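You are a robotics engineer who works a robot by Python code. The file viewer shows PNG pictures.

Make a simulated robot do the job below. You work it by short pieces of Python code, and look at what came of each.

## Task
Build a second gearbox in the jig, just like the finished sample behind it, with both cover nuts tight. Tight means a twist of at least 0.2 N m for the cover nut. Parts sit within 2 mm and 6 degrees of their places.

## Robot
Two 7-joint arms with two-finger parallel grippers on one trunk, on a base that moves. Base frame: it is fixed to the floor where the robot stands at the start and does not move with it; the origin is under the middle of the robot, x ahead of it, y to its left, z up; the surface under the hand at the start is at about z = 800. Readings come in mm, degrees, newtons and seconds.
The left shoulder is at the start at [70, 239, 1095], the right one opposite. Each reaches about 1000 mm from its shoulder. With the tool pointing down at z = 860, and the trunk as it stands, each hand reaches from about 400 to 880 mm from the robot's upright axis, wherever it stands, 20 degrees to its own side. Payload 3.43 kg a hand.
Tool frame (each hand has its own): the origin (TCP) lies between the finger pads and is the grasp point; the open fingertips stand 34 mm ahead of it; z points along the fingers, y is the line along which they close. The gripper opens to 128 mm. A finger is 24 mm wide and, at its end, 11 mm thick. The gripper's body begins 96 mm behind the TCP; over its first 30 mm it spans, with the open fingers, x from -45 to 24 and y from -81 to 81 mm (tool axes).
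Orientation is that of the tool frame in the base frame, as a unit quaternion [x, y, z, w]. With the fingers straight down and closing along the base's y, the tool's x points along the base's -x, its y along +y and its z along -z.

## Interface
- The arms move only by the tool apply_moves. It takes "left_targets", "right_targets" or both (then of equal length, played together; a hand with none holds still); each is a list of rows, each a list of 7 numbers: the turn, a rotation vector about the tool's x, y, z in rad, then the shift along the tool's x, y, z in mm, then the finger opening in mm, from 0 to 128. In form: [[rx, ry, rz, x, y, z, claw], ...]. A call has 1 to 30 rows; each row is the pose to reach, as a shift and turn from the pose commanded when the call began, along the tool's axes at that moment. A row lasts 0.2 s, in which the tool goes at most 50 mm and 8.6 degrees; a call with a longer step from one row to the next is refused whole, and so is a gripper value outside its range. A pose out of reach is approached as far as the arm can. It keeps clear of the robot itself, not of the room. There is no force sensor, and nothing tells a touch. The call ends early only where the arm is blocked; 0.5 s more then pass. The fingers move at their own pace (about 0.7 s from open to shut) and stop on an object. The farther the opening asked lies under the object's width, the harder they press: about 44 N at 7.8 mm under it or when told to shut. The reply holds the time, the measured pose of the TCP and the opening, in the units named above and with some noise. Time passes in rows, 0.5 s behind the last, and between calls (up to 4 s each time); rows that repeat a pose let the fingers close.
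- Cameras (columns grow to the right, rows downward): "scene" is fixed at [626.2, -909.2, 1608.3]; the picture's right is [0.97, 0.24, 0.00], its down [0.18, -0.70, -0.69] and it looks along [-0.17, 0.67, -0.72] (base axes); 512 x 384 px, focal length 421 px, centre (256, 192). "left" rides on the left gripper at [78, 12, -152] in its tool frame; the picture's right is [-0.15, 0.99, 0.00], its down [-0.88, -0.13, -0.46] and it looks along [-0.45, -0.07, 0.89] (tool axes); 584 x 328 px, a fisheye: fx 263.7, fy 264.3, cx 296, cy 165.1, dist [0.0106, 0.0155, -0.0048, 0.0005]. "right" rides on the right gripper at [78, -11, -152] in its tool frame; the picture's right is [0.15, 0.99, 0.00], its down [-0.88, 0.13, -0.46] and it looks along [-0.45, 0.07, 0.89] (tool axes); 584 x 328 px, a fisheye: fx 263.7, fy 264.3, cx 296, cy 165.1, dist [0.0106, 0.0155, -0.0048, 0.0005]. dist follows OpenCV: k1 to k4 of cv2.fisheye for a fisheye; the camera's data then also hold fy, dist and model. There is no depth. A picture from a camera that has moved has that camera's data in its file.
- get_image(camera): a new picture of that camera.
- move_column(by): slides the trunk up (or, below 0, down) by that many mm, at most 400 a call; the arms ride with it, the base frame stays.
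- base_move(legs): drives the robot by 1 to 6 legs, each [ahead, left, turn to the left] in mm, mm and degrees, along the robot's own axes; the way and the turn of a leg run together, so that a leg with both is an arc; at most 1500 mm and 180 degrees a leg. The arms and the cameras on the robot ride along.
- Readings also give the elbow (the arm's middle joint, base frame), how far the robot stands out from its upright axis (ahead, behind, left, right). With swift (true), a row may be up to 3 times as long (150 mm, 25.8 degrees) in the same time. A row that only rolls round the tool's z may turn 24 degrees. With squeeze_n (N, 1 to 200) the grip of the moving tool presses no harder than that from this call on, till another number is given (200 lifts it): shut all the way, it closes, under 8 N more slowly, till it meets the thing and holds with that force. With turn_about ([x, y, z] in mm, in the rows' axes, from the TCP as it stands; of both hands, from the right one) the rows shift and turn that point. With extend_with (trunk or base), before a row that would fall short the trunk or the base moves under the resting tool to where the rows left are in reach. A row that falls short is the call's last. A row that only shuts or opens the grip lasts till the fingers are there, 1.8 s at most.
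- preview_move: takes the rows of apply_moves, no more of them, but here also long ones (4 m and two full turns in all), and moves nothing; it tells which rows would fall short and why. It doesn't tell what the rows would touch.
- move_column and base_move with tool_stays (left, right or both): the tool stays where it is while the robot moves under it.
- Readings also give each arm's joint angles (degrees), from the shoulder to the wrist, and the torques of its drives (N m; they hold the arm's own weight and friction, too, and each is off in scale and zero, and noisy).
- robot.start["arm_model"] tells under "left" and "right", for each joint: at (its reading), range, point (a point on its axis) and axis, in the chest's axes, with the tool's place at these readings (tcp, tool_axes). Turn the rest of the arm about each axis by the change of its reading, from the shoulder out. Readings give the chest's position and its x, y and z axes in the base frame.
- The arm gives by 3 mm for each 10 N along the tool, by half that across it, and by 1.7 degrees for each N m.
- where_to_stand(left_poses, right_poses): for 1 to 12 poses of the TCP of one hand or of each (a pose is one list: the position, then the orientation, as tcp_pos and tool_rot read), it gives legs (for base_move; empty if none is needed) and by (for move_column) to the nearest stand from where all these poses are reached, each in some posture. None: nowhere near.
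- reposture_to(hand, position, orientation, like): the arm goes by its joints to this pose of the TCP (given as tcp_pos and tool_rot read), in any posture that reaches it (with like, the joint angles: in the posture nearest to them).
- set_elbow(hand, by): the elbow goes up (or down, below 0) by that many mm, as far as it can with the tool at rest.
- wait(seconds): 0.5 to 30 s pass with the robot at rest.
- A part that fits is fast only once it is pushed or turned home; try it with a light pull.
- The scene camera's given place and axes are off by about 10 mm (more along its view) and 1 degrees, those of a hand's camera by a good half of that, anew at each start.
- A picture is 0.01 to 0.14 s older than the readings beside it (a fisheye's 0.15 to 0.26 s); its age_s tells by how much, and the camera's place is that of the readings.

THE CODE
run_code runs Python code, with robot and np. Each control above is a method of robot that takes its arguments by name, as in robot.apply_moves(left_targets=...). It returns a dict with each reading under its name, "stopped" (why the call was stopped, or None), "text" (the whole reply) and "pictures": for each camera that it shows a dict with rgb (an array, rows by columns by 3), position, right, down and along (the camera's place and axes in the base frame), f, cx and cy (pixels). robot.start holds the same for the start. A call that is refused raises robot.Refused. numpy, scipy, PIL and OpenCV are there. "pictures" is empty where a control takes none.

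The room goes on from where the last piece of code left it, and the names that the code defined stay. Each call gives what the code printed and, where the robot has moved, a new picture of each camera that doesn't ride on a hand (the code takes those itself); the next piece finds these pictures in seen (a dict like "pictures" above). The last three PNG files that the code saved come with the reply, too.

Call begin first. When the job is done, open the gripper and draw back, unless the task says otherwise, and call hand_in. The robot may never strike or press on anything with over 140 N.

Request:
begin()

```text
The code runs in /workdir/runs/start0.
time_s: 0.0
left_tcp_pos: [705.9, -10.8, 1083.1]
left_tool_rot: [-0.001, 1.0, 0.001, -0.001]
left_gripper_width: 127.9
left_joint angles: [109.8, 2.7, -90.2, 52.4, -74.5, 102.4, -128.6]
left_joint torques: [29.34, 1.25, 4.73, -1.62, 0.14, -0.26, 0.63]
left_elbow: [475.3, 228.1, 1236.4]
right_tcp_pos: [331.7, -502.9, 1046.2]
right_tool_rot: [0.0, 1.0, 0.001, -0.001]
right_gripper_width: 127.8
right_joint angles: [40.5, 97.8, -10.3, 126.1, -66.2, 110.3, -143.0]
right_joint torques: [5.03, 16.73, 4.31, 0.23, 0.22, -0.01, 0.21]
right_elbow: [61.6, -665.3, 1157.1]
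trunk travel left (down, up): [-575.0, 365.0]
robot x, y, heading: [-1.3, -0.2, 0.0]
stands out: [762.0, 299.0, 305.0, 746.0]
chest position: [4.4, -2.6, 1094.2]
chest axes: [[1.0, 0.0, -0.0034], [0.0, 1.0, 0.0021], [0.0034, -0.0021, 1.0]]
at 0 s; pictures: scene
```

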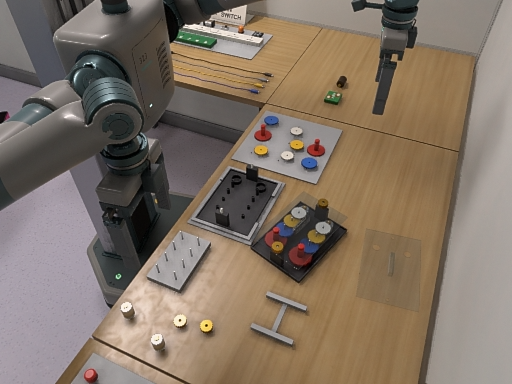

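```python
from PIL import Image
import cv2, json
print(robot.start.keys())
print(robot.start['text'])
print(robot.start['arm_model'])
p=robot.start['pictures']['scene']
print({k:v for k,v in p.items() if k!='rgb'})
Image.fromarray(p['rgb']).crop((100,90,450,380)).resize((1400,1160),Image.LANCZOS).save('s.png')
r=robot.get_image(camera='left')
p=r['pictures']['left']
print({k:v for k,v in p.items() if k!='rgb'})
Image.fromarray(p['rgb']).resize((1168,656),Image.LANCZOS).save('l.png')
r=robot.get_image(camera='right')
p=r['pictures']['right']
Image.fromarray(p['rgb']).resize((1168,656),Image.LANCZOS).save('r.png')
print(r.keys(), r['text'])
```

```text
dict_keys(['stopped', 'text', 'time_s', 'left_tcp_pos', 'left_tool_rot', 'left_gripper_width', 'left_joint angles', 'left_joint torques', 'left_elbow', 'right_tcp_pos', 'right_tool_rot', 'right_gripper_width', 'right_joint angles', 'right_joint torques', 'right_elbow', 'trunk travel left (down, up)', 'robot x, y, heading', 'stands out', 'chest position', 'chest axes', 'pictures', 'arm_model'])
time_s: 0.0
left_tcp_pos: [705.9, -10.8, 1083.1]
left_tool_rot: [-0.001, 1.0, 0.001, -0.001]
left_gripper_width: 127.9
left_joint angles: [109.8, 2.7, -90.2, 52.4, -74.5, 102.4, -128.6]
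left_joint torques: [29.34, 1.25, 4.73, -1.62, 0.14, -0.26, 0.63]
left_elbow: [475.3, 228.1, 1236.4]
right_tcp_pos: [331.7, -502.9, 1046.2]
right_tool_rot: [0.0, 1.0, 0.001, -0.001]
right_gripper_width: 127.8
right_joint angles: [40.5, 97.8, -10.3, 126.1, -66.2, 110.3, -143.0]
right_joint torques: [5.03, 16.73, 4.31, 0.23, 0.22, -0.01, 0.21]
right_elbow: [61.6, -665.3, 1157.1]
trunk travel left (down, up): [-575.0, 365.0]
robot x, y, heading: [-1.3, -0.2, 0.0]
stands out: [762.0, 299.0, 305.0, 746.0]
chest position: [4.4, -2.6, 1094.2]
chest axes: [[1.0, 0.0, -0.0034], [0.0, 1.0, 0.0021], [0.0034, -0.0021, 1.0]]
{'left': {'at': [109.83, 2.69, -90.23, 52.41, -74.54, 102.35, -128.58], 'range': [[-66.0, 170.0], [-23.0, 147.0], [-147.0, 147.0], [2.0, 144.0], [-164.0, 164.0], [-115.0, 115.0], [-172.0, 172.0]], 'point': [[66.3, 165.6, 0.2], [66.3, 241.8, 0.1], [187.0, 247.9, 44.0], [469.9, 229.6, 147.0], [558.8, 168.6, 179.2], [698.1, -5.9, 229.6], [698.4, -6.1, 174.6]], 'axis': [[0.0, -1.0, 0.0021], [-0.3423, 0.002, 0.9396], [-0.9385, -0.0477, -0.3419], [0.3422, 0.0021, -0.9396], [-0.6085, 0.7625, -0.2199], [0.7813, 0.6242, 0.0023], [-0.0056, 0.0034, 1.0]], 'slides': [False, False, False, False, False, False, False], 'tcp': [699.4, -6.7, -6.4], 'tool_axes': [[-1.0, -0.0007, -0.0056], [-0.0007, 1.0, -0.0034], [0.0056, -0.0034, -1.0]]}, 'right': {'at': [40.49, 97.75, -10.26, 126.12, -66.2, 110.26, -143.02], 'range': [[-66.0, 170.0], [-23.0, 147.0], [-147.0, 147.0], [2.0, 144.0], [-164.0, 164.0], [-115.0, 115.0], [-172.0, 172.0]], 'point': [[66.3, -160.9, 0.9], [66.3, -237.1, 1.1], [55.0, -364.4, 14.5], [56.8, -662.2, 62.4], [151.5, -627.9, 112.5], [322.6, -498.4, 192.2], [322.9, -498.6, 137.2]], 'axis': [[0.0, -1.0, 0.0021], [-0.7583, -0.0014, -0.6519], [-0.0879, -0.9906, 0.1044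], [-0.5005, 0.1346, 0.8552], [0.7475, 0.5655, 0.3485], [-0.6015, 0.7989, -0.006], [0.0055, -0.0034, -1.0]], 'slides': [False, False, False, False, False, False, False], 'tcp': [323.9, -499.2, -43.8], 'tool_axes': [[-1.0, 0.0001, -0.0055], [0.0001, 1.0, -0.0034], [0.0055, -0.0034, -1.0]]}}
{'position': array([ 626.2, -909.2, 1608.3]), 'right': array([0.9699, 0.2435, 0.    ]), 'down': array([ 0.1761, -0.7013, -0.6907]), 'along': array([-0.1682,  0.67  , -0.7231]), 'f': 420.8, 'cx': 256.0, 'cy': 192.0, 'age_s': 0.029}
{'position': array([6.2990e+02, 4.0000e-01, 1.2356e+03]), 'right': array([0.1456, 0.9893, 0.0015]), 'down': array([ 0.8809, -0.1304,  0.4549]), 'along': array([ 0.4503, -0.0649, -0.8906]), 'f': 263.7, 'cx': 296.0, 'cy': 165.1, 'fy': 264.3, 'dist': array([ 0.0106,  0.0155, -0.0048,  0.0005]), 'model': 'fisheye', 'age_s': 0.189}
dict_keys(['stopped', 'text', 'taken', 'pictures']) taken
at 0 s; pictures: s.png, l.png, r.png
```

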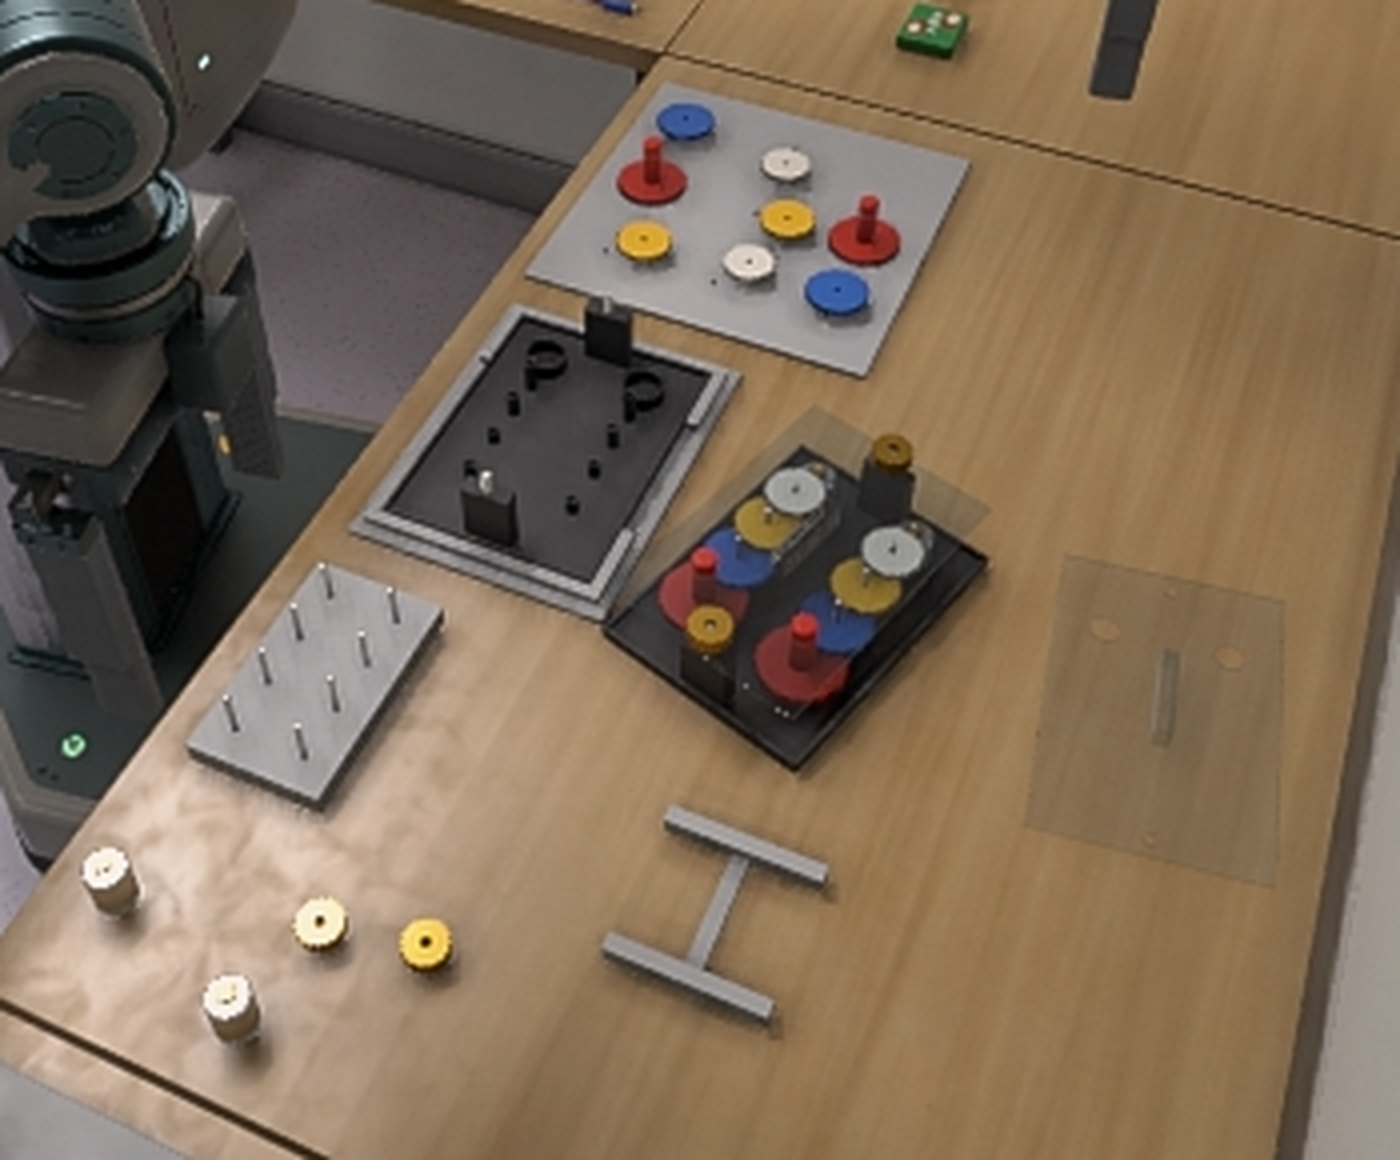

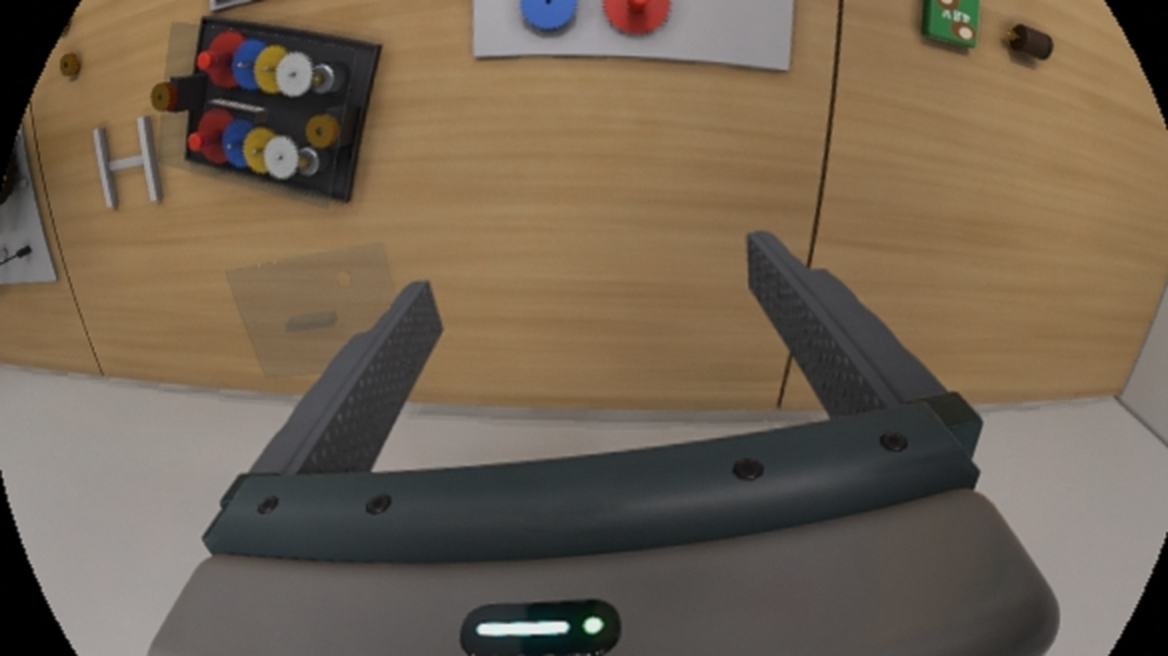

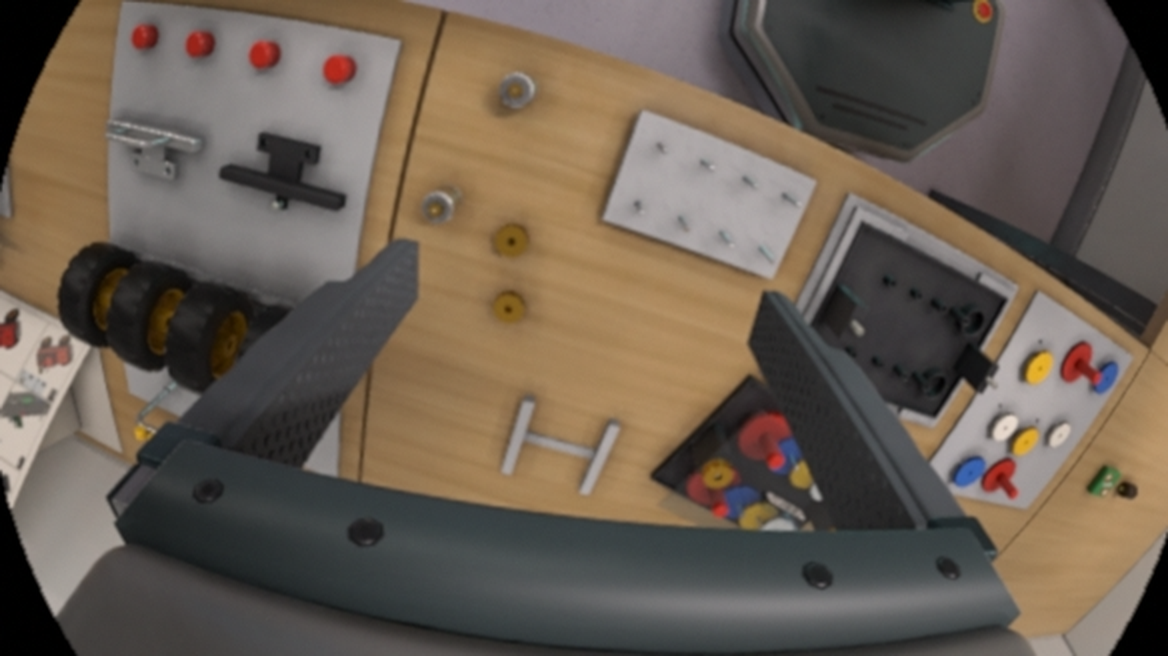

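```python
import numpy as np, cv2, pickle, time
from scipy.spatial.transform import Rotation as Rot
from PIL import Image, ImageDraw
np.set_printoptions(precision=2, suppress=True, linewidth=160)
def ray(p,uv):
    uv=np.atleast_2d(np.array(uv,float))
    x=(uv[:,0]-p['cx'])/p['f']; y=(uv[:,1]-p['cy'])/p.get('fy',p['f'])
    if p.get('model')=='fisheye':
        td=np.hypot(x,y); k=p['dist']; t=td.copy()
        for i in range(12):
            t=td/(1+k[0]*t**2+k[1]*t**4+k[2]*t**6+k[3]*t**8)
        s=np.sin(t)/np.maximum(td,1e-12)
        d=np.c_[x*s,y*s,np.cos(t)]
    else:
        d=np.c_[x,y,np.ones_like(x)]; d/=np.linalg.norm(d,axis=1)[:,None]
    R=np.c_[p['right'],p['down'],p['along']]
    return d@R.T
def proj(p,P):
    P=np.array(P,float); sh=P.shape[:-1]; P=P.reshape(-1,3)
    R=np.c_[p['right'],p['down'],p['along']]
    c=(P-p['position'])@R
    if p.get('model')=='fisheye':
        r=np.hypot(c[:,0],c[:,1]); t=np.arctan2(r,c[:,2]); k=p['dist']
        td=t*(1+k[0]*t**2+k[1]*t**4+k[2]*t**6+k[3]*t**8)
        s=td/np.maximum(r,1e-12)
        x=c[:,0]*s;y=c[:,1]*s
    else:
        x=c[:,0]/c[:,2];y=c[:,1]/c[:,2]
    return np.c_[x*p['f']+p['cx'],y*p.get('fy',p['f'])+p['cy']].reshape(sh+(2,))
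def onz(p,uv,z):
    d=ray(p,uv); t=(z-p['position'][2])/d[:,2]
    return (p['position']+d*t[:,None]).squeeze()
S=robot.start['pictures']['scene']
def sc(u,v): return (100+u/4,90+v/4)
for n,uv,z in [('jig c',(545,440),810),('jig1',(520,305),805),('jig2',(740,372),805),('jig3',(610,615),805),('jig4',(352,525),805),('sample',(795,610),810),('cover',(1160,720),800),('H',(718,915),805),('pins',(315,680),810),('nut1',(320,922),810),('nut2',(426,943),810),('mot1',(110,885),815),('mot2',(232,1010),815),('tray',(750,225),802)]:
    print(n,onz(S,sc(*uv),z))
print(robot.start['text'])
```

```text
jig c [ 398.09 -209.56  810.  ]
jig1 [344.32 -85.8  805.  ]
jig2 [ 506.98 -113.32  805.  ]
jig3 [ 472.5  -330.89  805.  ]
jig4 [ 300.45 -303.01  805.  ]
sample [ 578.13 -304.45  810.  ]
cover [ 790.78 -322.73  800.  ]
H [ 573.58 -501.7   805.  ]
pins [ 322.27 -419.56  810.  ]
nut1 [ 378.68 -557.18  810.  ]
nut2 [ 434.53 -554.82  810.  ]
mot1 [ 268.35 -566.53  815.  ]
mot2 [ 355.45 -612.8   815.  ]
tray [483.43  42.02 802.  ]
time_s: 0.0
left_tcp_pos: [705.9, -10.8, 1083.1]
left_tool_rot: [-0.001, 1.0, 0.001, -0.001]
left_gripper_width: 127.9
left_joint angles: [109.8, 2.7, -90.2, 52.4, -74.5, 102.4, -128.6]
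left_joint torques: [29.34, 1.25, 4.73, -1.62, 0.14, -0.26, 0.63]
left_elbow: [475.3, 228.1, 1236.4]
right_tcp_pos: [331.7, -502.9, 1046.2]
right_tool_rot: [0.0, 1.0, 0.001, -0.001]
right_gripper_width: 127.8
right_joint angles: [40.5, 97.8, -10.3, 126.1, -66.2, 110.3, -143.0]
right_joint torques: [5.03, 16.73, 4.31, 0.23, 0.22, -0.01, 0.21]
right_elbow: [61.6, -665.3, 1157.1]
trunk travel left (down, up): [-575.0, 365.0]
robot x, y, heading: [-1.3, -0.2, 0.0]
stands out: [762.0, 299.0, 305.0, 746.0]
chest position: [4.4, -2.6, 1094.2]
chest axes: [[1.0, 0.0, -0.0034], [0.0, 1.0, 0.0021], [0.0034, -0.0021, 1.0]]
at 0 s; pictures: none, as the robot has not moved
```

```python
R0=np.diag([-1.,1,-1])
def Rt(yaw=0,tilt=0,roll=0):
    # yaw about world z; tilt about tool y (positive: camera axis toward vertical), roll about tool x
    return Rot.from_euler('z',yaw,degrees=True).as_matrix()@R0@Rot.from_euler('y',tilt,degrees=True).as_matrix()@Rot.from_euler('x',roll,degrees=True).as_matrix()
last=dict(robot.start)
def upd(r):
    global last
    if 'left_tcp_pos' in r: last=r
    return r
def meas(h,r=None):
    r=r or last
    return np.array(r[h+'_tcp_pos'],float),Rot.from_quat(r[h+'_tool_rot']).as_matrix()
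rs=[upd(robot.wait(seconds=0.5)) for i in range(6)]
for r in rs: print(r['left_tcp_pos'],r['left_tool_rot'],r['right_tcp_pos'],r['left_gripper_width'],r['left_joint angles'],r['left_joint torques'],r['chest position'])
for i in range(4):
    p=robot.get_image(camera='left')['pictures']['left']; print(p['position'],p['along']*1000,p['right']*1000)
print(Rt(0,27))
def relrow(p0,Ra,p1,Rb,g):
    return list(Rot.from_matrix(Ra.T@Rb).as_rotvec())+list(Ra.T@(np.array(p1)-p0))+[g]
def prev(h,poses):
    p0,Ra=meas(h)
    r=robot.preview_move(**{h+'_targets':[relrow(p0,Ra,p,R,60) for p,R in poses]})
    print(r['text']); return r
r=prev('left',[((560,-300,1000),Rt(0,20)),((420,-210,950),Rt(0,0)),((330,-420,950),Rt(0,0)),((330,-420,860),Rt(0,0))])
print(r.keys())
```

```text
[706.6, -12.3, 1082.7] [-0.001, 1.0, 0.001, -0.001] [331.8, -503.3, 1046.1] 127.9 [109.8, 2.5, -90.3, 52.2, -74.5, 102.4, -128.7] [28.45, 2.33, 5.21, -1.46, 0.24, -0.17, 0.6] [4.4, -2.6, 1094.2]
[705.9, -11.7, 1083.1] [-0.001, 1.0, 0.001, -0.001] [331.8, -503.2, 1046.1] 127.9 [109.8, 2.6, -90.2, 52.3, -74.5, 102.5, -128.7] [29.01, 1.58, 5.62, -2.48, 0.19, -0.43, 0.57] [4.4, -2.6, 1094.2]
[705.9, -11.6, 1083.2] [-0.001, 1.0, 0.001, -0.001] [331.8, -503.2, 1046.1] 127.9 [109.8, 2.6, -90.2, 52.3, -74.5, 102.5, -128.7] [29.19, 2.26, 4.06, -1.97, 0.14, -0.38, 0.54] [4.4, -2.6, 1094.2]
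[705.9, -11.6, 1083.2] [-0.001, 1.0, 0.001, -0.001] [331.8, -503.2, 1046.1] 127.9 [109.8, 2.6, -90.2, 52.3, -74.5, 102.5, -128.7] [29.57, 1.53, 5.15, -2.93, 0.3, -0.26, 0.66] [4.4, -2.6, 1094.2]
[705.9, -11.6, 1083.2] [-0.001, 1.0, 0.001, -0.001] [331.8, -503.2, 1046.1] 127.9 [109.8, 2.6, -90.2, 52.3, -74.5, 102.5, -128.7] [29.67, 0.52, 5.74, -1.53, 0.03, -0.32, 0.59] [4.4, -2.6, 1094.2]
[705.9, -11.6, 1083.2] [-0.001, 1.0, 0.001, -0.001] [331.8, -503.2, 1046.1] 127.9 [109.8, 2.6, -90.2, 52.3, -74.5, 102.5, -128.7] [28.82, 1.62, 4.65, -1.45, 0.08, -0.29, 0.6] [4.4, -2.6, 1094.2]
[ 630.1    0.3 1235.9] [ 449.3  -64.  -891. ] [145.6 989.3   2.3]
[ 630.1    0.3 1235.9] [ 449.3  -64.  -891. ] [145.6 989.3   2.3]
[ 630.1    0.3 1235.9] [ 449.3  -64.  -891. ] [145.6 989.3   2.3]
[ 630.1    0.3 1235.9] [ 449.3  -64.  -891. ] [145.6 989.3   2.3]
[[-0.89  0.   -0.45]
 [ 0.    1.    0.  ]
 [ 0.45  0.   -0.89]]
left hand would fall short: row 1, 2, 3, 4 (row 1: joint 2 at its end (1 is at the shoulder); short by 105.0 mm and 7.0 degrees; no clear posture reaches the last pose from here; it does with the base -141.0 mm ahead and -141.0 to the left; with extend_with the robot looks for a place from which the rows are in reach)
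dict_keys(['stopped', 'text', 'left hand would fall short', 'pictures'])
at 3 s; pictures: scene
```

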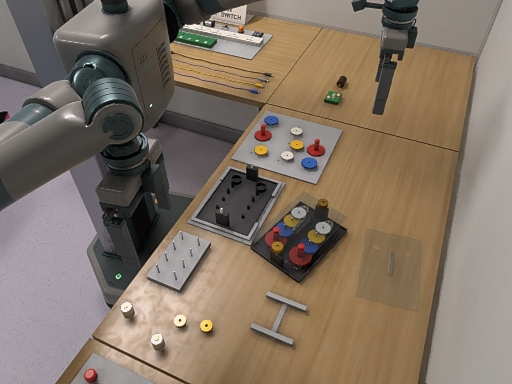

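```python
def pq(p,R): return list(map(float,p))+list(map(float,Rot.from_matrix(R).as_quat()))
for yaw in (-101,-11,79):
    L=[pq((x,y,z),Rt(yaw)) for x,y in [(400,100),(570,20),(370,-270),(440,-270),(450,-140),(370,-130)] for z in (850,930)]
    print(yaw,'L',robot.where_to_stand(left_poses=L)['text'])
    Rr=[pq((x,y,z),Rt(yaw)) for x,y in [(270,-566),(435,-555),(370,-270),(300,-350),(450,-140),(370,-130)] for z in (850,930)]
    print(yaw,'R',robot.where_to_stand(right_poses=Rr)['text'])
    Rr=[pq((x,y,z),Rt(yaw)) for x,y in [(400,100),(570,20),(370,-270),(300,-450),(270,-566),(435,-555)] for z in (850,930)]
    print(yaw,'all L',robot.where_to_stand(left_poses=Rr)['text'])
    print(yaw,'all R',robot.where_to_stand(right_poses=Rr)['text'])
```

```text
-101 L legs: [[0.0, -75.0, 0.0]]
by: 0.0
-101 R legs: [[-75.0, 0.0, 0.0]]
by: 0.0
-101 all L legs: [[0.0, -375.0, 0.0]]
by: 0.0
-101 all R legs: [[0.0, 75.0, 0.0]]
by: 0.0
-11 L legs: [[0.0, -75.0, 0.0]]
by: 0.0
-11 R legs: [[-75.0, 0.0, 0.0]]
by: 0.0
-11 all L legs: [[0.0, -375.0, 0.0]]
by: 0.0
-11 all R legs: [[0.0, 75.0, 0.0]]
by: 0.0
79 L legs: [[0.0, -75.0, 0.0]]
by: 0.0
79 R legs: [[-75.0, 0.0, 0.0]]
by: 0.0
79 all L legs: [[0.0, -375.0, 0.0]]
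by: 0.0
79 all R legs: [[0.0, 75.0, 0.0]]
by: 0.0
at 3 s; pictures: scene
```

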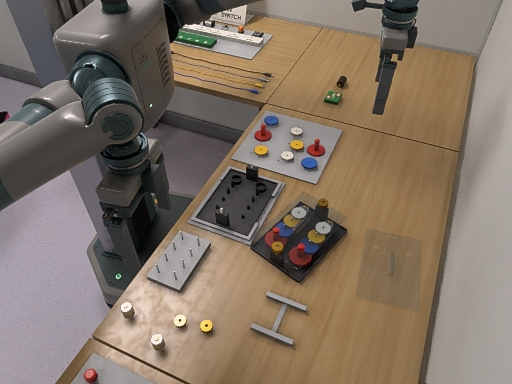

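```python
from scipy.spatial.transform import Slerp
grip={'left':128,'right':128}
def go(h,p=None,R=None,g=None,v=35,w=6.5,hold=0,quiet=False,**kw):
    for it in range(5):
        p0,Ra=meas(h)
        if it==0:
            p1=p0 if p is None else np.array(p,float); Rb=Ra if R is None else R
        if g is not None: grip[h]=g
        rv=Rot.from_matrix(Ra.T@Rb).as_rotvec(); d=Ra.T@(p1-p0)
        n=int(np.ceil(max(np.linalg.norm(d)/v,np.degrees(np.linalg.norm(rv))/w,1e-6)))
        if n>=3:
            wts=np.array([0.4]+[0.8]+[1.]*(n-2)+[0.7,0.3])
        else: wts=np.ones(n)
        s=np.cumsum(wts)/wts.sum()
        full=len(s)+hold<=30
        if not full: s=s[:min(28,len(s)-1)]
        else: s=np.r_[s,np.ones(hold)]
        rows=[list(rv*t)+list(d*t)+[grip[h]] for t in s]
        r=upd(robot.apply_moves(**{h+'_targets':rows},**kw))
        if r['stopped']:
            print('STOPPED',r['stopped']); print(r['text']); raise RuntimeError('stopped')
        if full: break
    pm,Rm=meas(h)
    e=pm-p1; ea=np.degrees(Rot.from_matrix(Rm@Rb.T).as_rotvec())
    if not quiet: print(h,'at',pm,'err',e,'ang',ea,'w',r[h+'_gripper_width'])
    if np.linalg.norm(e)>6: print(r['text']); raise RuntimeError('short')
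    return r
shots={}
def snap(h,name=None,settle=0.5):
    if settle: upd(robot.wait(seconds=settle))
    p=robot.get_image(camera=h)['pictures'][h]
    p['tcp'],p['R']=meas(h); p['hand']=h; p['w']=last[h+'_gripper_width']; p['q']=last[h+'_joint angles']
    if name: shots[name]=p
    return p
def show(p,fn,box=None,s=2,pts=None):
    im=Image.fromarray(p['rgb'])
    if box is None: box=(0,0,im.size[0],im.size[1])
    box=[int(b) for b in box]
    im=im.crop(box); im=im.resize((int(im.size[0]*s),int(im.size[1]*s)),Image.BICUBIC)
    if pts is not None:
        d=ImageDraw.Draw(im)
        for u,v in np.array(pts).reshape(-1,2):
            x=(u+0.5-box[0])*s;y=(v+0.5-box[1])*s
            d.ellipse((x-1,y-1,x+1,y+1),fill=(0,255,0))
    if fn: im.save(fn)
    return im
prev('right',[((500,-400,1046),Rt(0,0)),((600,-310,950),Rt(-11,20)),((450,-220,950),Rt(-11,20))])
go('right',(500,-400,1046),Rt(0,0))
go('right',(600,-310,950),Rt(-11,20))
p=snap('right','samp1'); show(p,'a.png',s=2.5)
go('right',(450,-220,950),Rt(-11,20))
p=snap('right','jig1'); show(p,'b.png',s=2.5)
print(last['text'])
```

```text
every row is in reach
right at [ 498.6 -401.  1048.2] err [-1.4 -1.   2.2] ang [0.11 0.11 0.  ] w 127.8
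right at [ 599.5 -310.2  949.9] err [-0.5 -0.2 -0.1] ang [-0.28 -0.08  0.21] w 127.8
right at [ 452.2 -219.3  949.4] err [ 2.2  0.7 -0.6] ang [-0.14 -0.19 -0.29] w 127.8
time_s: 11.0
left_tcp_pos: [705.9, -11.7, 1083.1]
left_tool_rot: [-0.001, 1.0, 0.001, -0.001]
left_gripper_width: 127.9
left_joint angles: [109.9, 2.6, -90.2, 52.5, -74.5, 102.4, -128.4]
left_joint torques: [28.25, 1.78, 6.09, -2.67, 0.07, -0.33, 0.75]
left_elbow: [474.5, 224.8, 1240.5]
right_tcp_pos: [452.0, -219.3, 949.4]
right_tool_rot: [0.097, 0.98, 0.017, -0.172]
right_gripper_width: 127.8
right_joint angles: [-47.9, 142.2, 44.9, 117.1, -46.2, 70.8, -116.2]
right_joint torques: [19.19, 5.29, 4.22, -0.36, 0.61, 0.22, 0.18]
right_elbow: [347.1, -485.4, 1314.5]
trunk travel left (down, up): [-575.0, 365.0]
robot x, y, heading: [-1.3, -0.2, 0.0]
stands out: [762.0, 299.0, 306.0, 570.0]
chest position: [5.1, -2.3, 1094.9]
chest axes: [[1.0, 0.0, -0.0045], [0.0, 1.0, 0.0011], [0.0045, -0.0011, 1.0]]
at 11 s; pictures: scene, a.png, b.png
```

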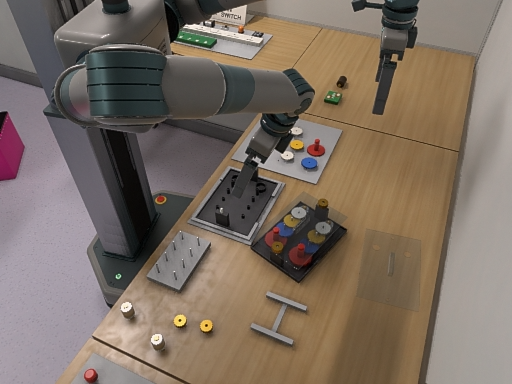

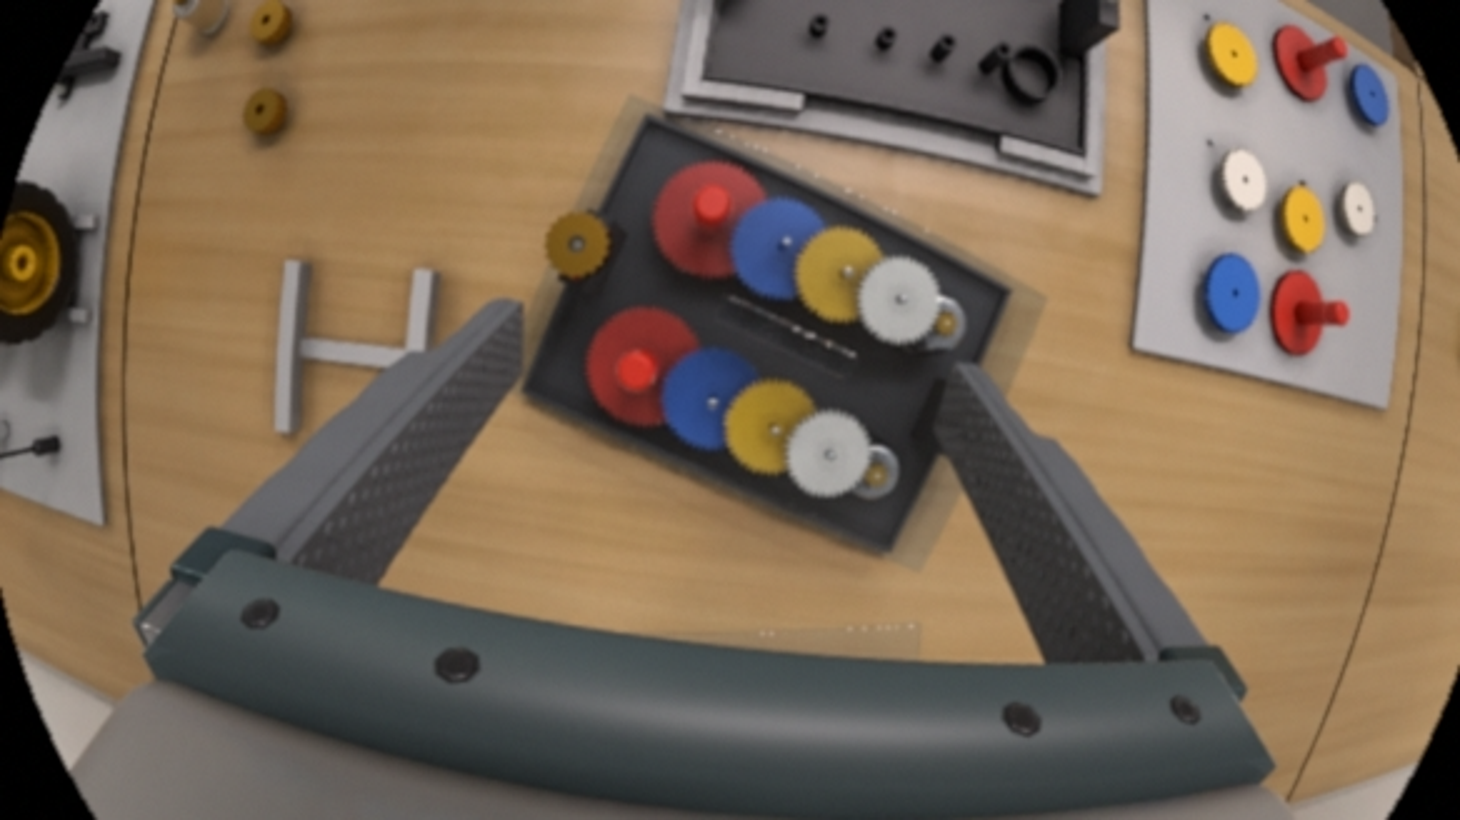

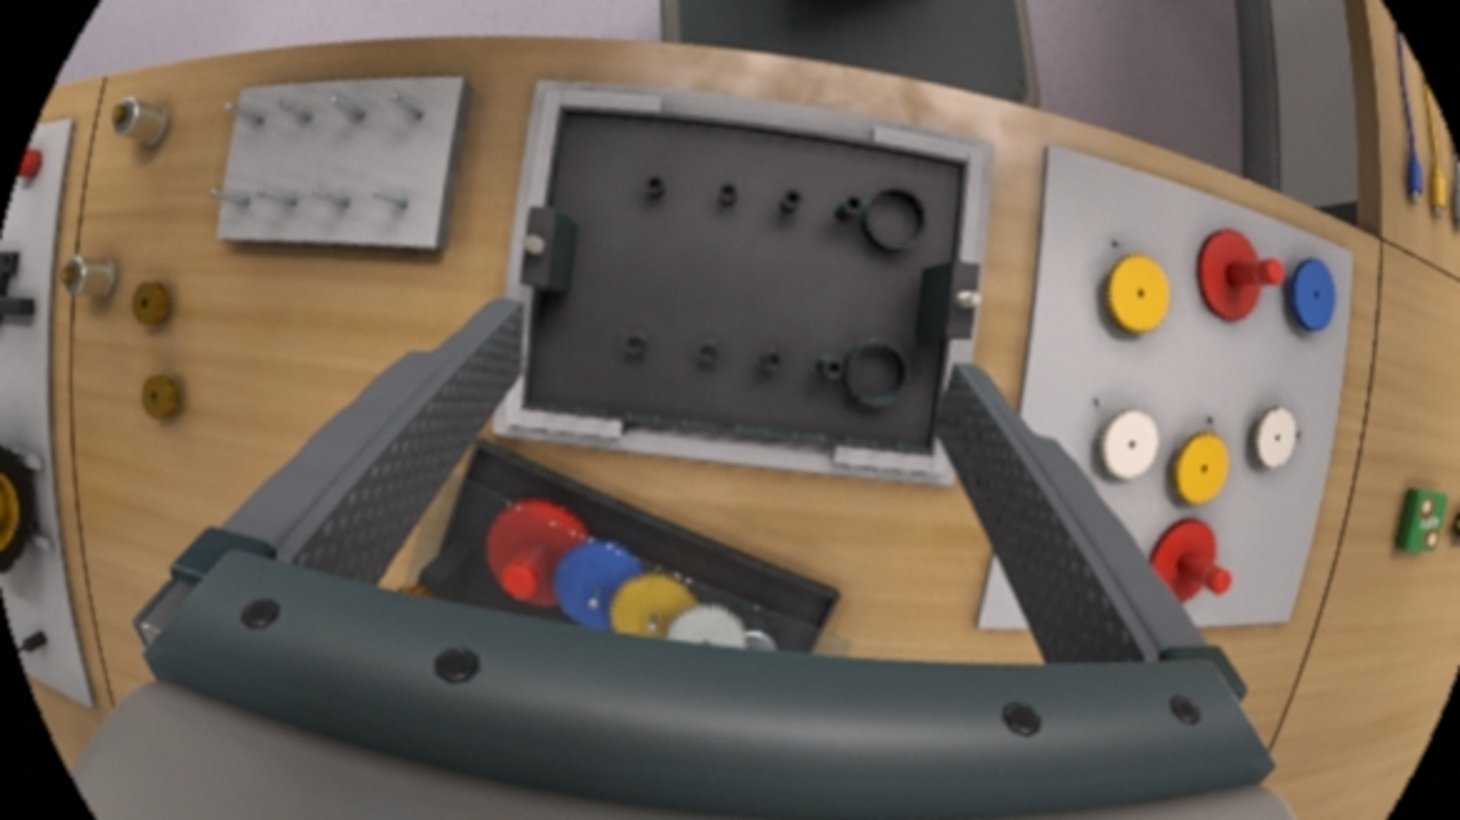

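```python
go('right',(450,-300,1060),Rt(-11,0))
go('right',(330,-500,1120),Rt(0,0))
go('right',(280,-560,1120),Rt(-70,0))
p=snap('right'); show(p,'a.png',s=2)
go('right',(280,-520,1120),Rt(0,0))
print(last['text'])
```

```text
right at [ 449.1 -298.7 1059.5] err [-0.9  1.3 -0.5] ang [ 0.23 -0.02 -0.14] w 127.8
right at [ 331.6 -499.8 1121.8] err [1.6 0.2 1.8] ang [0.   0.23 0.23] w 127.8
right at [ 277.7 -561.6 1120. ] err [-2.3 -1.6  0. ] ang [ 0.07  0.09 -0.05] w 127.8
right at [ 281.5 -520.3 1120. ] err [ 1.5 -0.3  0. ] ang [ 0.   -0.23 -0.23] w 127.8
time_s: 21.6
left_tcp_pos: [705.9, -11.7, 1083.1]
left_tool_rot: [-0.001, 1.0, 0.001, -0.001]
left_gripper_width: 127.9
left_joint angles: [109.8, 2.6, -90.3, 52.2, -74.6, 102.4, -128.7]
left_joint torques: [29.78, 1.7, 5.8, -2.1, 0.21, -0.31, 0.81]
left_elbow: [472.2, 225.5, 1240.5]
right_tcp_pos: [281.5, -520.3, 1120.0]
right_tool_rot: [0.002, 1.0, 0.0, 0.002]
right_gripper_width: 127.8
right_joint angles: [41.5, 115.4, -11.1, 122.3, -55.5, 105.2, -154.5]
right_joint torques: [0.97, 15.16, 4.18, -0.72, 0.32, 0.08, 0.17]
right_elbow: [-24.4, -626.9, 1249.7]
right joints allow a turn about the tool's z of: [350.0, -20.0]
trunk travel left (down, up): [-575.0, 365.0]
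robot x, y, heading: [-1.3, -0.2, 0.0]
stands out: [762.0, 299.0, 304.0, 716.0]
chest position: [4.2, -3.1, 1094.5]
chest axes: [[1.0, 0.0, -0.003], [0.0, 1.0, 0.0021], [0.003, -0.0021, 1.0]]
at 22 s; pictures: scene, a.png
```

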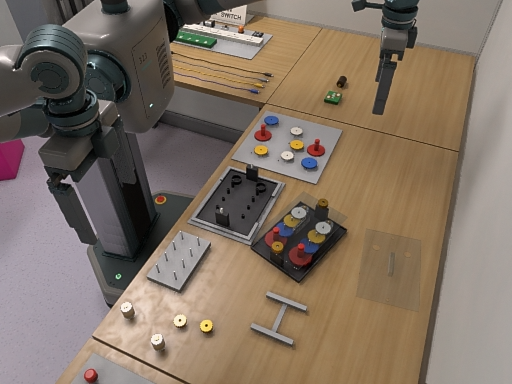

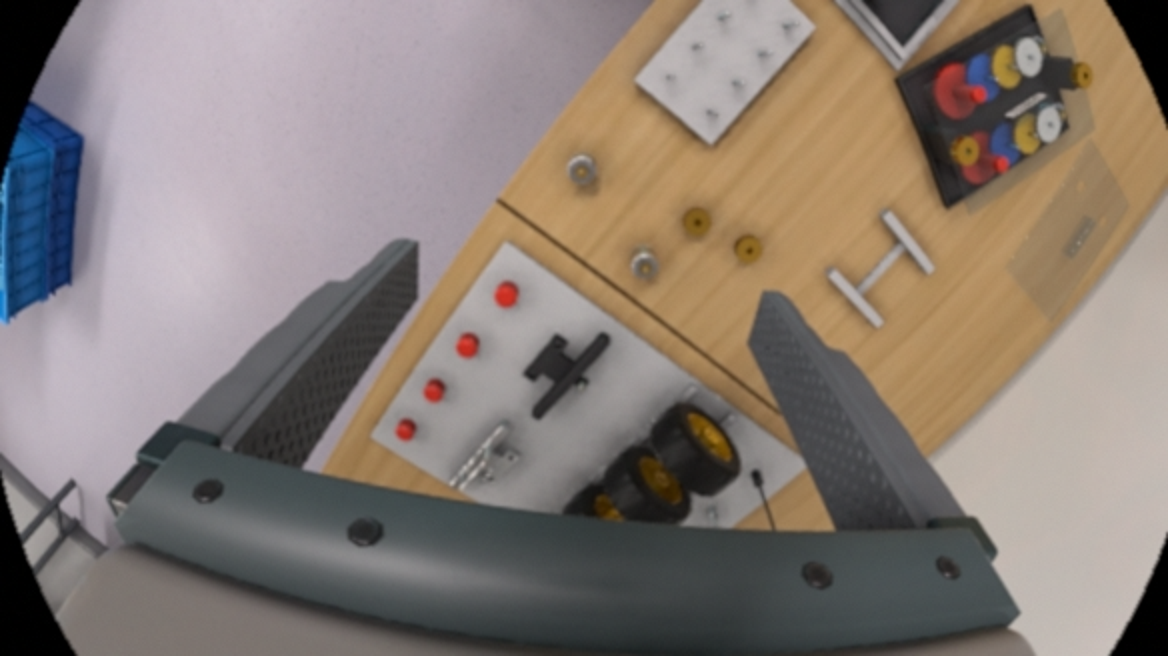

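```python
r=upd(robot.base_move(legs=[[-60,0,0],[0,0,-11],[0,-380,0]]))
print(r['text'])
p=snap('left'); show(p,'a.png',s=2)
```

```text
time_s: 25.5
left_tcp_pos: [558.7, -518.1, 1082.7]
left_tool_rot: [0.097, 0.995, 0.001, -0.002]
left_gripper_width: 127.9
left_joint angles: [109.8, 2.8, -90.3, 52.3, -74.5, 102.4, -128.7]
left_joint torques: [28.67, 0.37, 5.45, -1.74, 0.14, -0.27, 0.59]
left_elbow: [377.9, -241.3, 1240.8]
right_tcp_pos: [42.6, -935.1, 1119.1]
right_tool_rot: [0.1, 0.995, -0.001, 0.001]
right_gripper_width: 127.8
right_joint angles: [41.3, 115.5, -10.9, 122.4, -55.4, 105.2, -154.4]
right_joint torques: [0.68, 14.83, 3.78, -1.32, 0.15, 0.09, 0.18]
right_elbow: [-278.1, -984.5, 1250.1]
trunk travel left (down, up): [-575.0, 365.0]
robot x, y, heading: [-129.4, -373.8, -11.1]
stands out: [762.0, 299.0, 307.0, 714.0]
chest position: [-130.4, -375.2, 1095.0]
chest axes: [[0.981, -0.1939, -0.0031], [0.1939, 0.981, 0.0005], [0.0029, -0.0011, 1.0]]
at 26 s; pictures: scene, a.png
```

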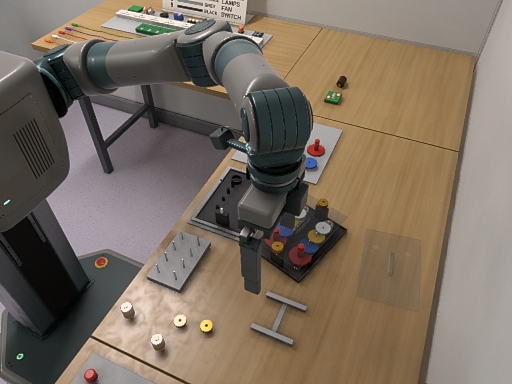

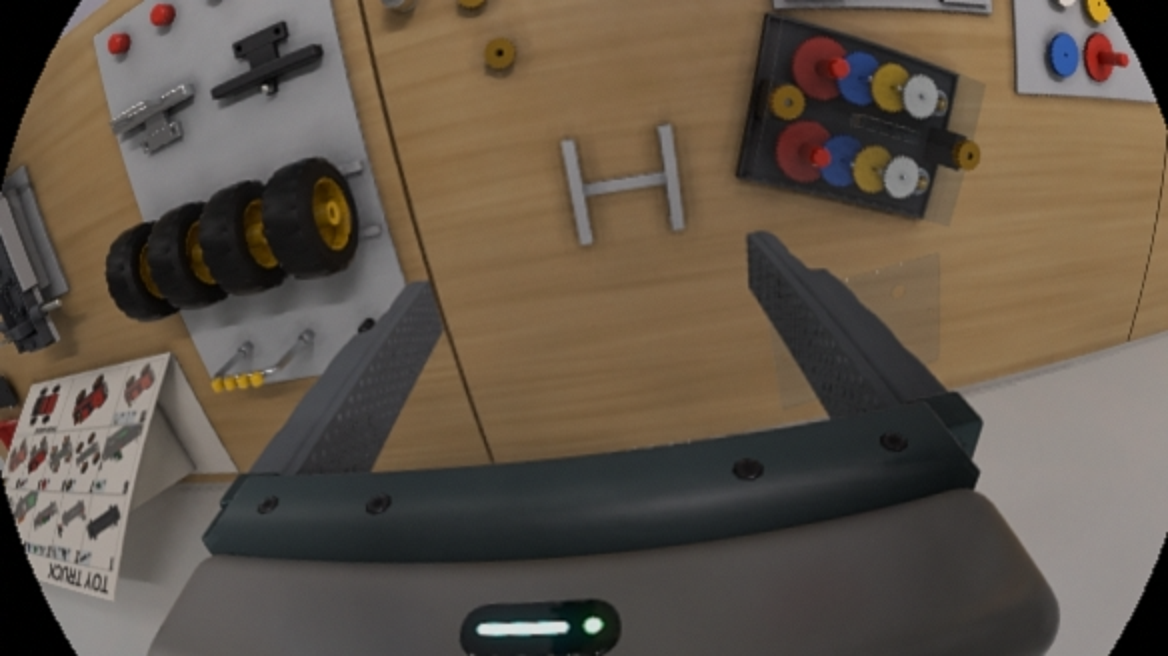

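```python
H='left'
def q(): return last[H+'_joint angles']
go(H,(590,-310,1000),Rt(-11,10)); print(q())
go(H,(600,-310,925),Rt(-11,20)); print(q())
p=snap(H,'sampL1'); show(p,'a.png',box=(130,0,460,240),s=4)
go(H,(440,-215,950),Rt(-11,20)); print(q())
go(H,(440,-215,915),Rt(-11,20)); print(q())
p=snap(H,'jigL1'); show(p,'b.png',box=(130,0,460,240),s=4)
go(H,(360,-425,920),Rt(-11,20)); print(q())
p=snap(H,'pinL1'); show(p,'c.png',box=(130,0,460,240),s=4)
```

```text
left at [ 590.9 -309.3  998.9] err [ 0.9  0.7 -1.1] ang [-0.13  0.15  0.19] w 127.9
[102.5, 25.9, -92.1, 66.1, -74.3, 104.9, -137.8]
left at [ 597.6 -309.9  924.9] err [-2.4  0.1 -0.1] ang [-0.06 -0.33  0.28] w 127.9
[95.6, 20.9, -93.8, 53.8, -73.6, 107.8, -144.9]
left at [ 440.9 -213.5  951.3] err [0.9 1.5 1.3] ang [-0.03 -0.2  -0.31] w 127.9
[102.8, 45.6, -96.7, 100.1, -64.6, 102.4, -124.2]
left at [ 440.1 -213.8  915.2] err [0.1 1.2 0.2] ang [0.16 0.01 0.01] w 127.9
[99.7, 45.9, -98.1, 101.1, -67.3, 99.0, -124.1]
left at [ 360.9 -425.8  918.9] err [ 0.9 -0.8 -1.1] ang [-0.02  0.25  0.17] w 127.9
[100.0, 22.0, -96.1, 101.2, -61.6, 90.0, -102.2]
at 38 s; pictures: scene, a.png, b.png, c.png
```

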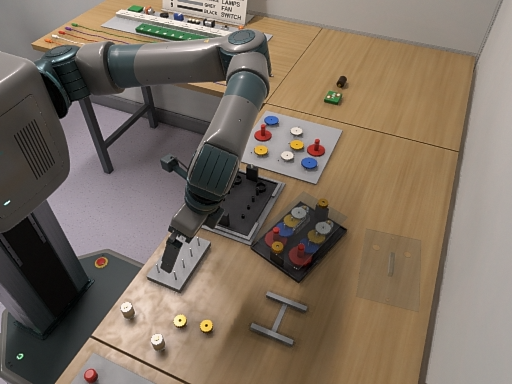

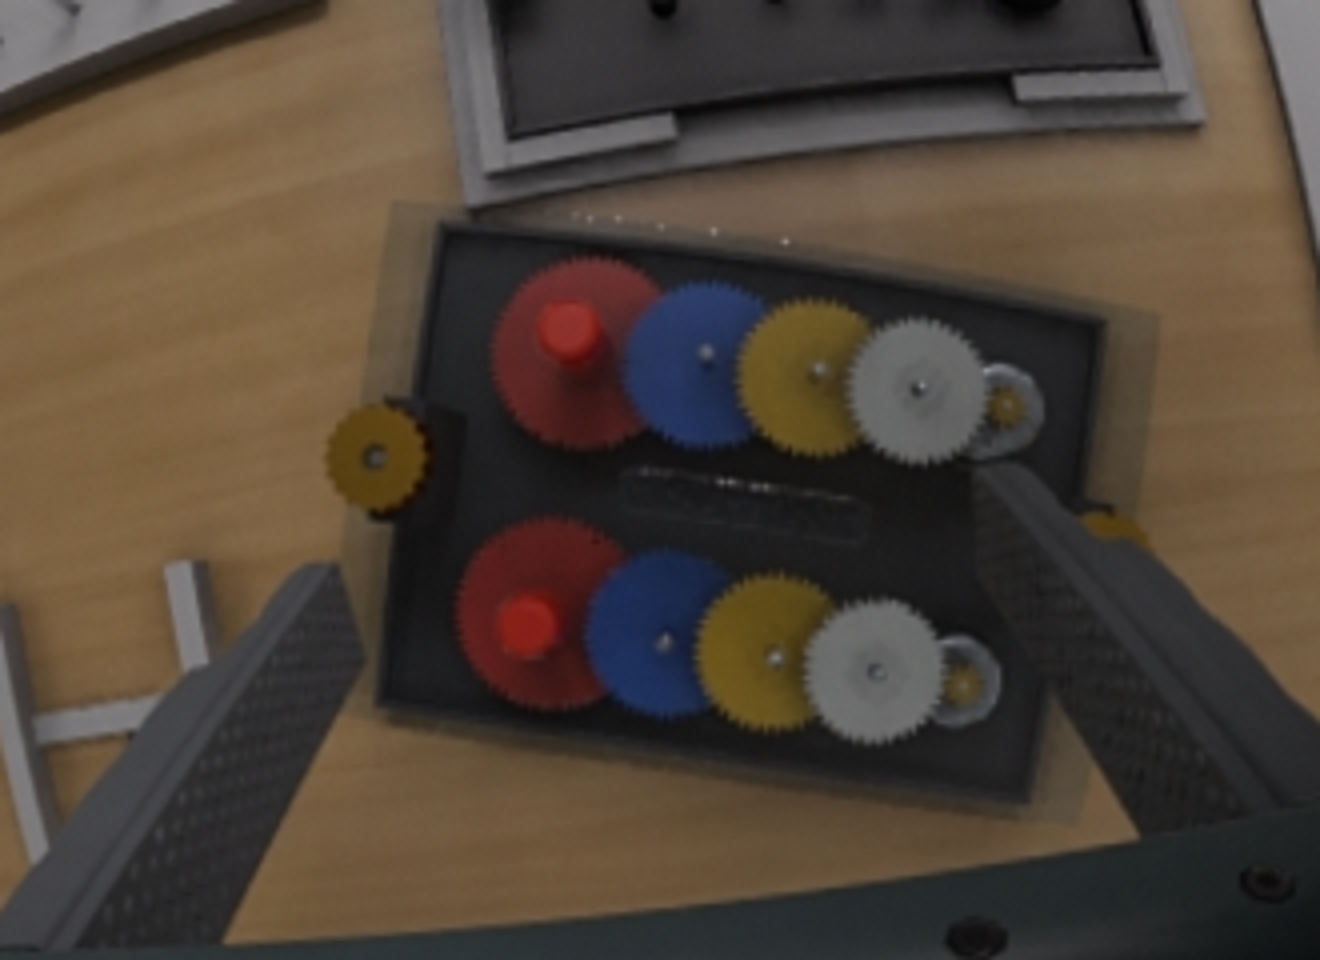

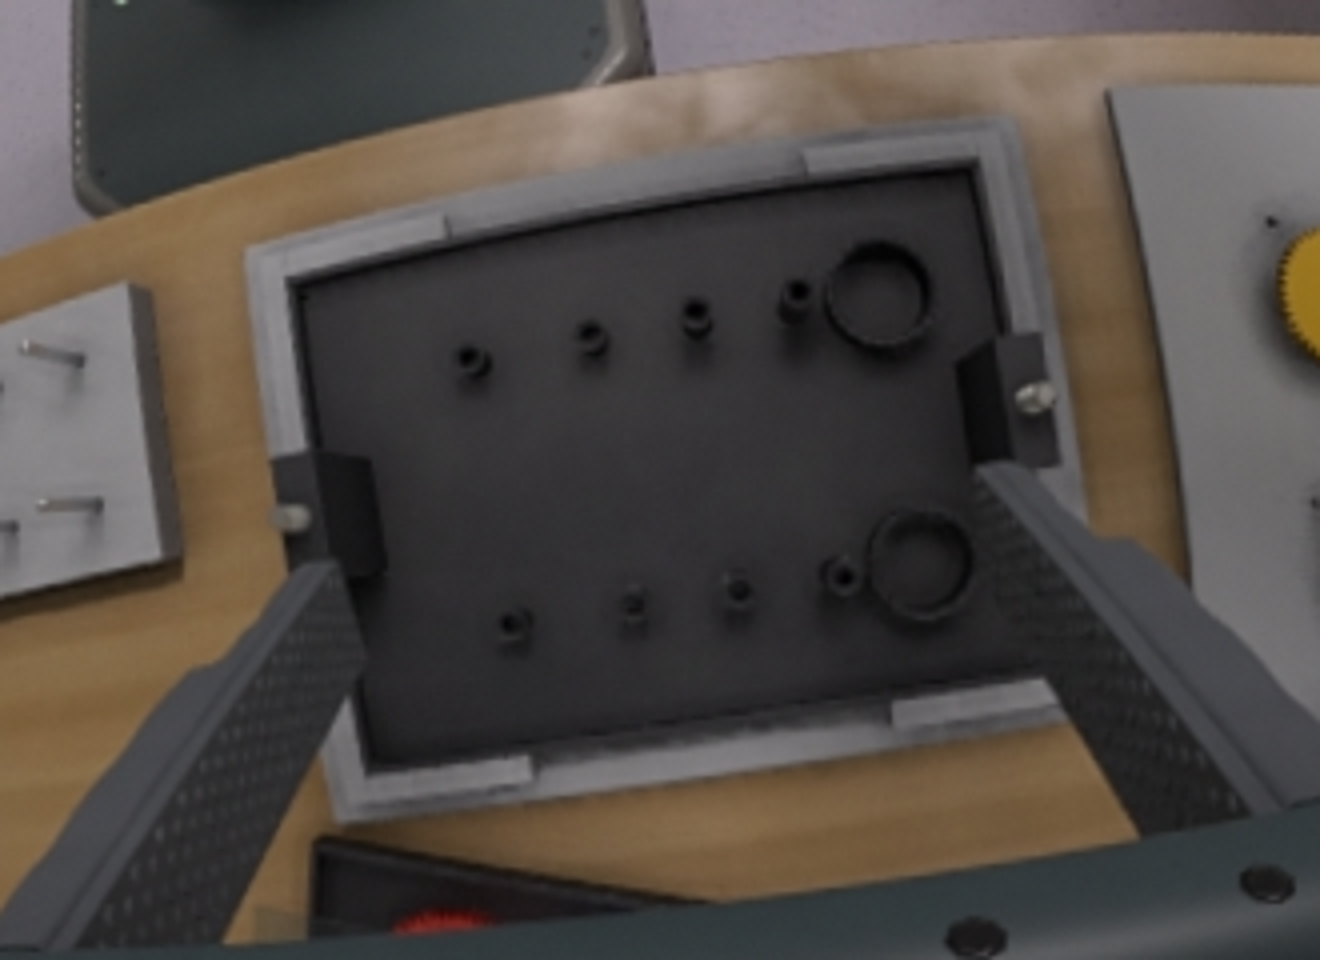

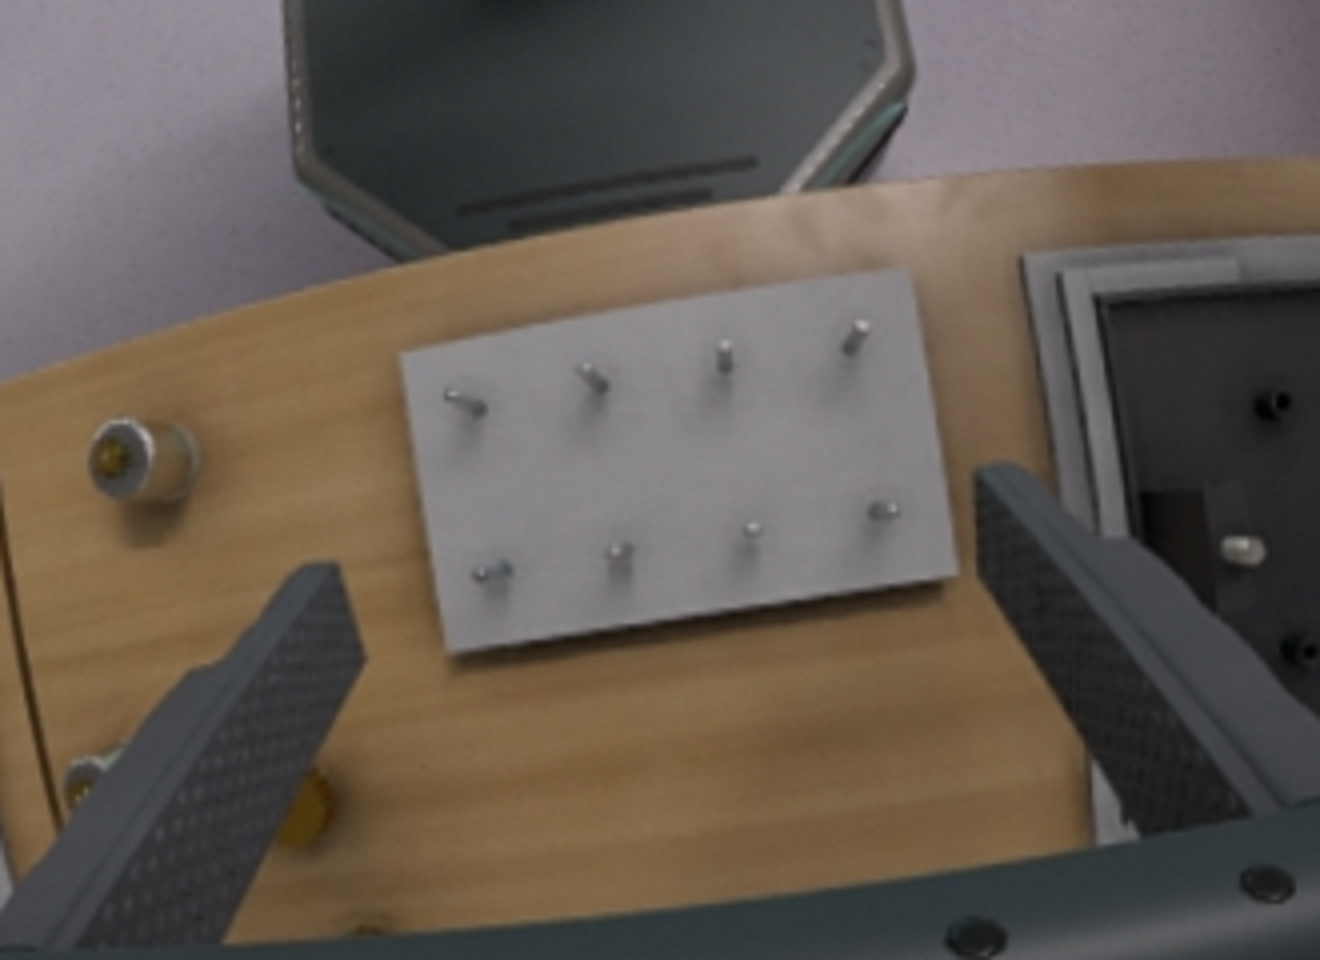

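```python
def snap(h,name=None,settle=0.5,n=3):
    if settle: upd(robot.wait(seconds=settle))
    ps=[robot.get_image(camera=h)['pictures'][h] for i in range(n)]
    p=ps[-1]
    p['f32']=np.mean([x['rgb'].astype(np.float32) for x in ps],axis=0)
    p['noise']=float(np.std(ps[0]['rgb'].astype(float)-ps[-1]['rgb'])/1.414)
    p['rgb']=np.clip(p['f32']+0.5,0,255).astype(np.uint8)
    p['tcp'],p['R']=meas(h); p['hand']=h; p['w']=last[h+'_gripper_width']; p['q']=last[h+'_joint angles']
    if name: shots[name]=p
    return p
t0=time.time()
go(H,(440,-215,980),Rt(-11,10))
go(H,(500,40,960),Rt(-11,15)); print(q())
p=snap(H,'tray1'); print(p['noise'],time.time()-t0); show(p,'a.png',s=2.5)
go(H,(480,60,930),Rt(79,10)); print(q())
p=snap(H,'tray2'); show(p,'b.png',s=2.5)
go(H,(470,40,930),Rt(169,0)); print(q())
p=snap(H,'tray3'); show(p,'c.png',s=2.5)
print(time.time()-t0)
```

```text
left at [ 442.2 -214.8  980.8] err [2.2 0.2 0.8] ang [ 0.18  0.01 -0.07] w 127.9
left at [498.8  41.3 960.4] err [-1.2  1.3  0.4] ang [-0.31 -0.08 -0.07] w 127.9
[105.8, 65.3, -98.6, 85.8, -78.3, 109.9, -158.3]
1.361871200002709 3.932739496231079
left at [479.9  59.4 929.5] err [-0.1 -0.6 -0.5] ang [ 0.05  0.   -0.08] w 127.9
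[105.4, 78.2, -98.3, 95.4, -76.7, 93.3, -71.8]
left at [470.8  39.6 928.4] err [ 0.8 -0.4 -1.6] ang [ 0.11 -0.01  0.09] w 127.9
[109.9, 76.3, -102.8, 104.0, -84.0, 95.0, 27.8]
12.23979663848877
at 52 s; pictures: scene, a.png, b.png, c.png
```

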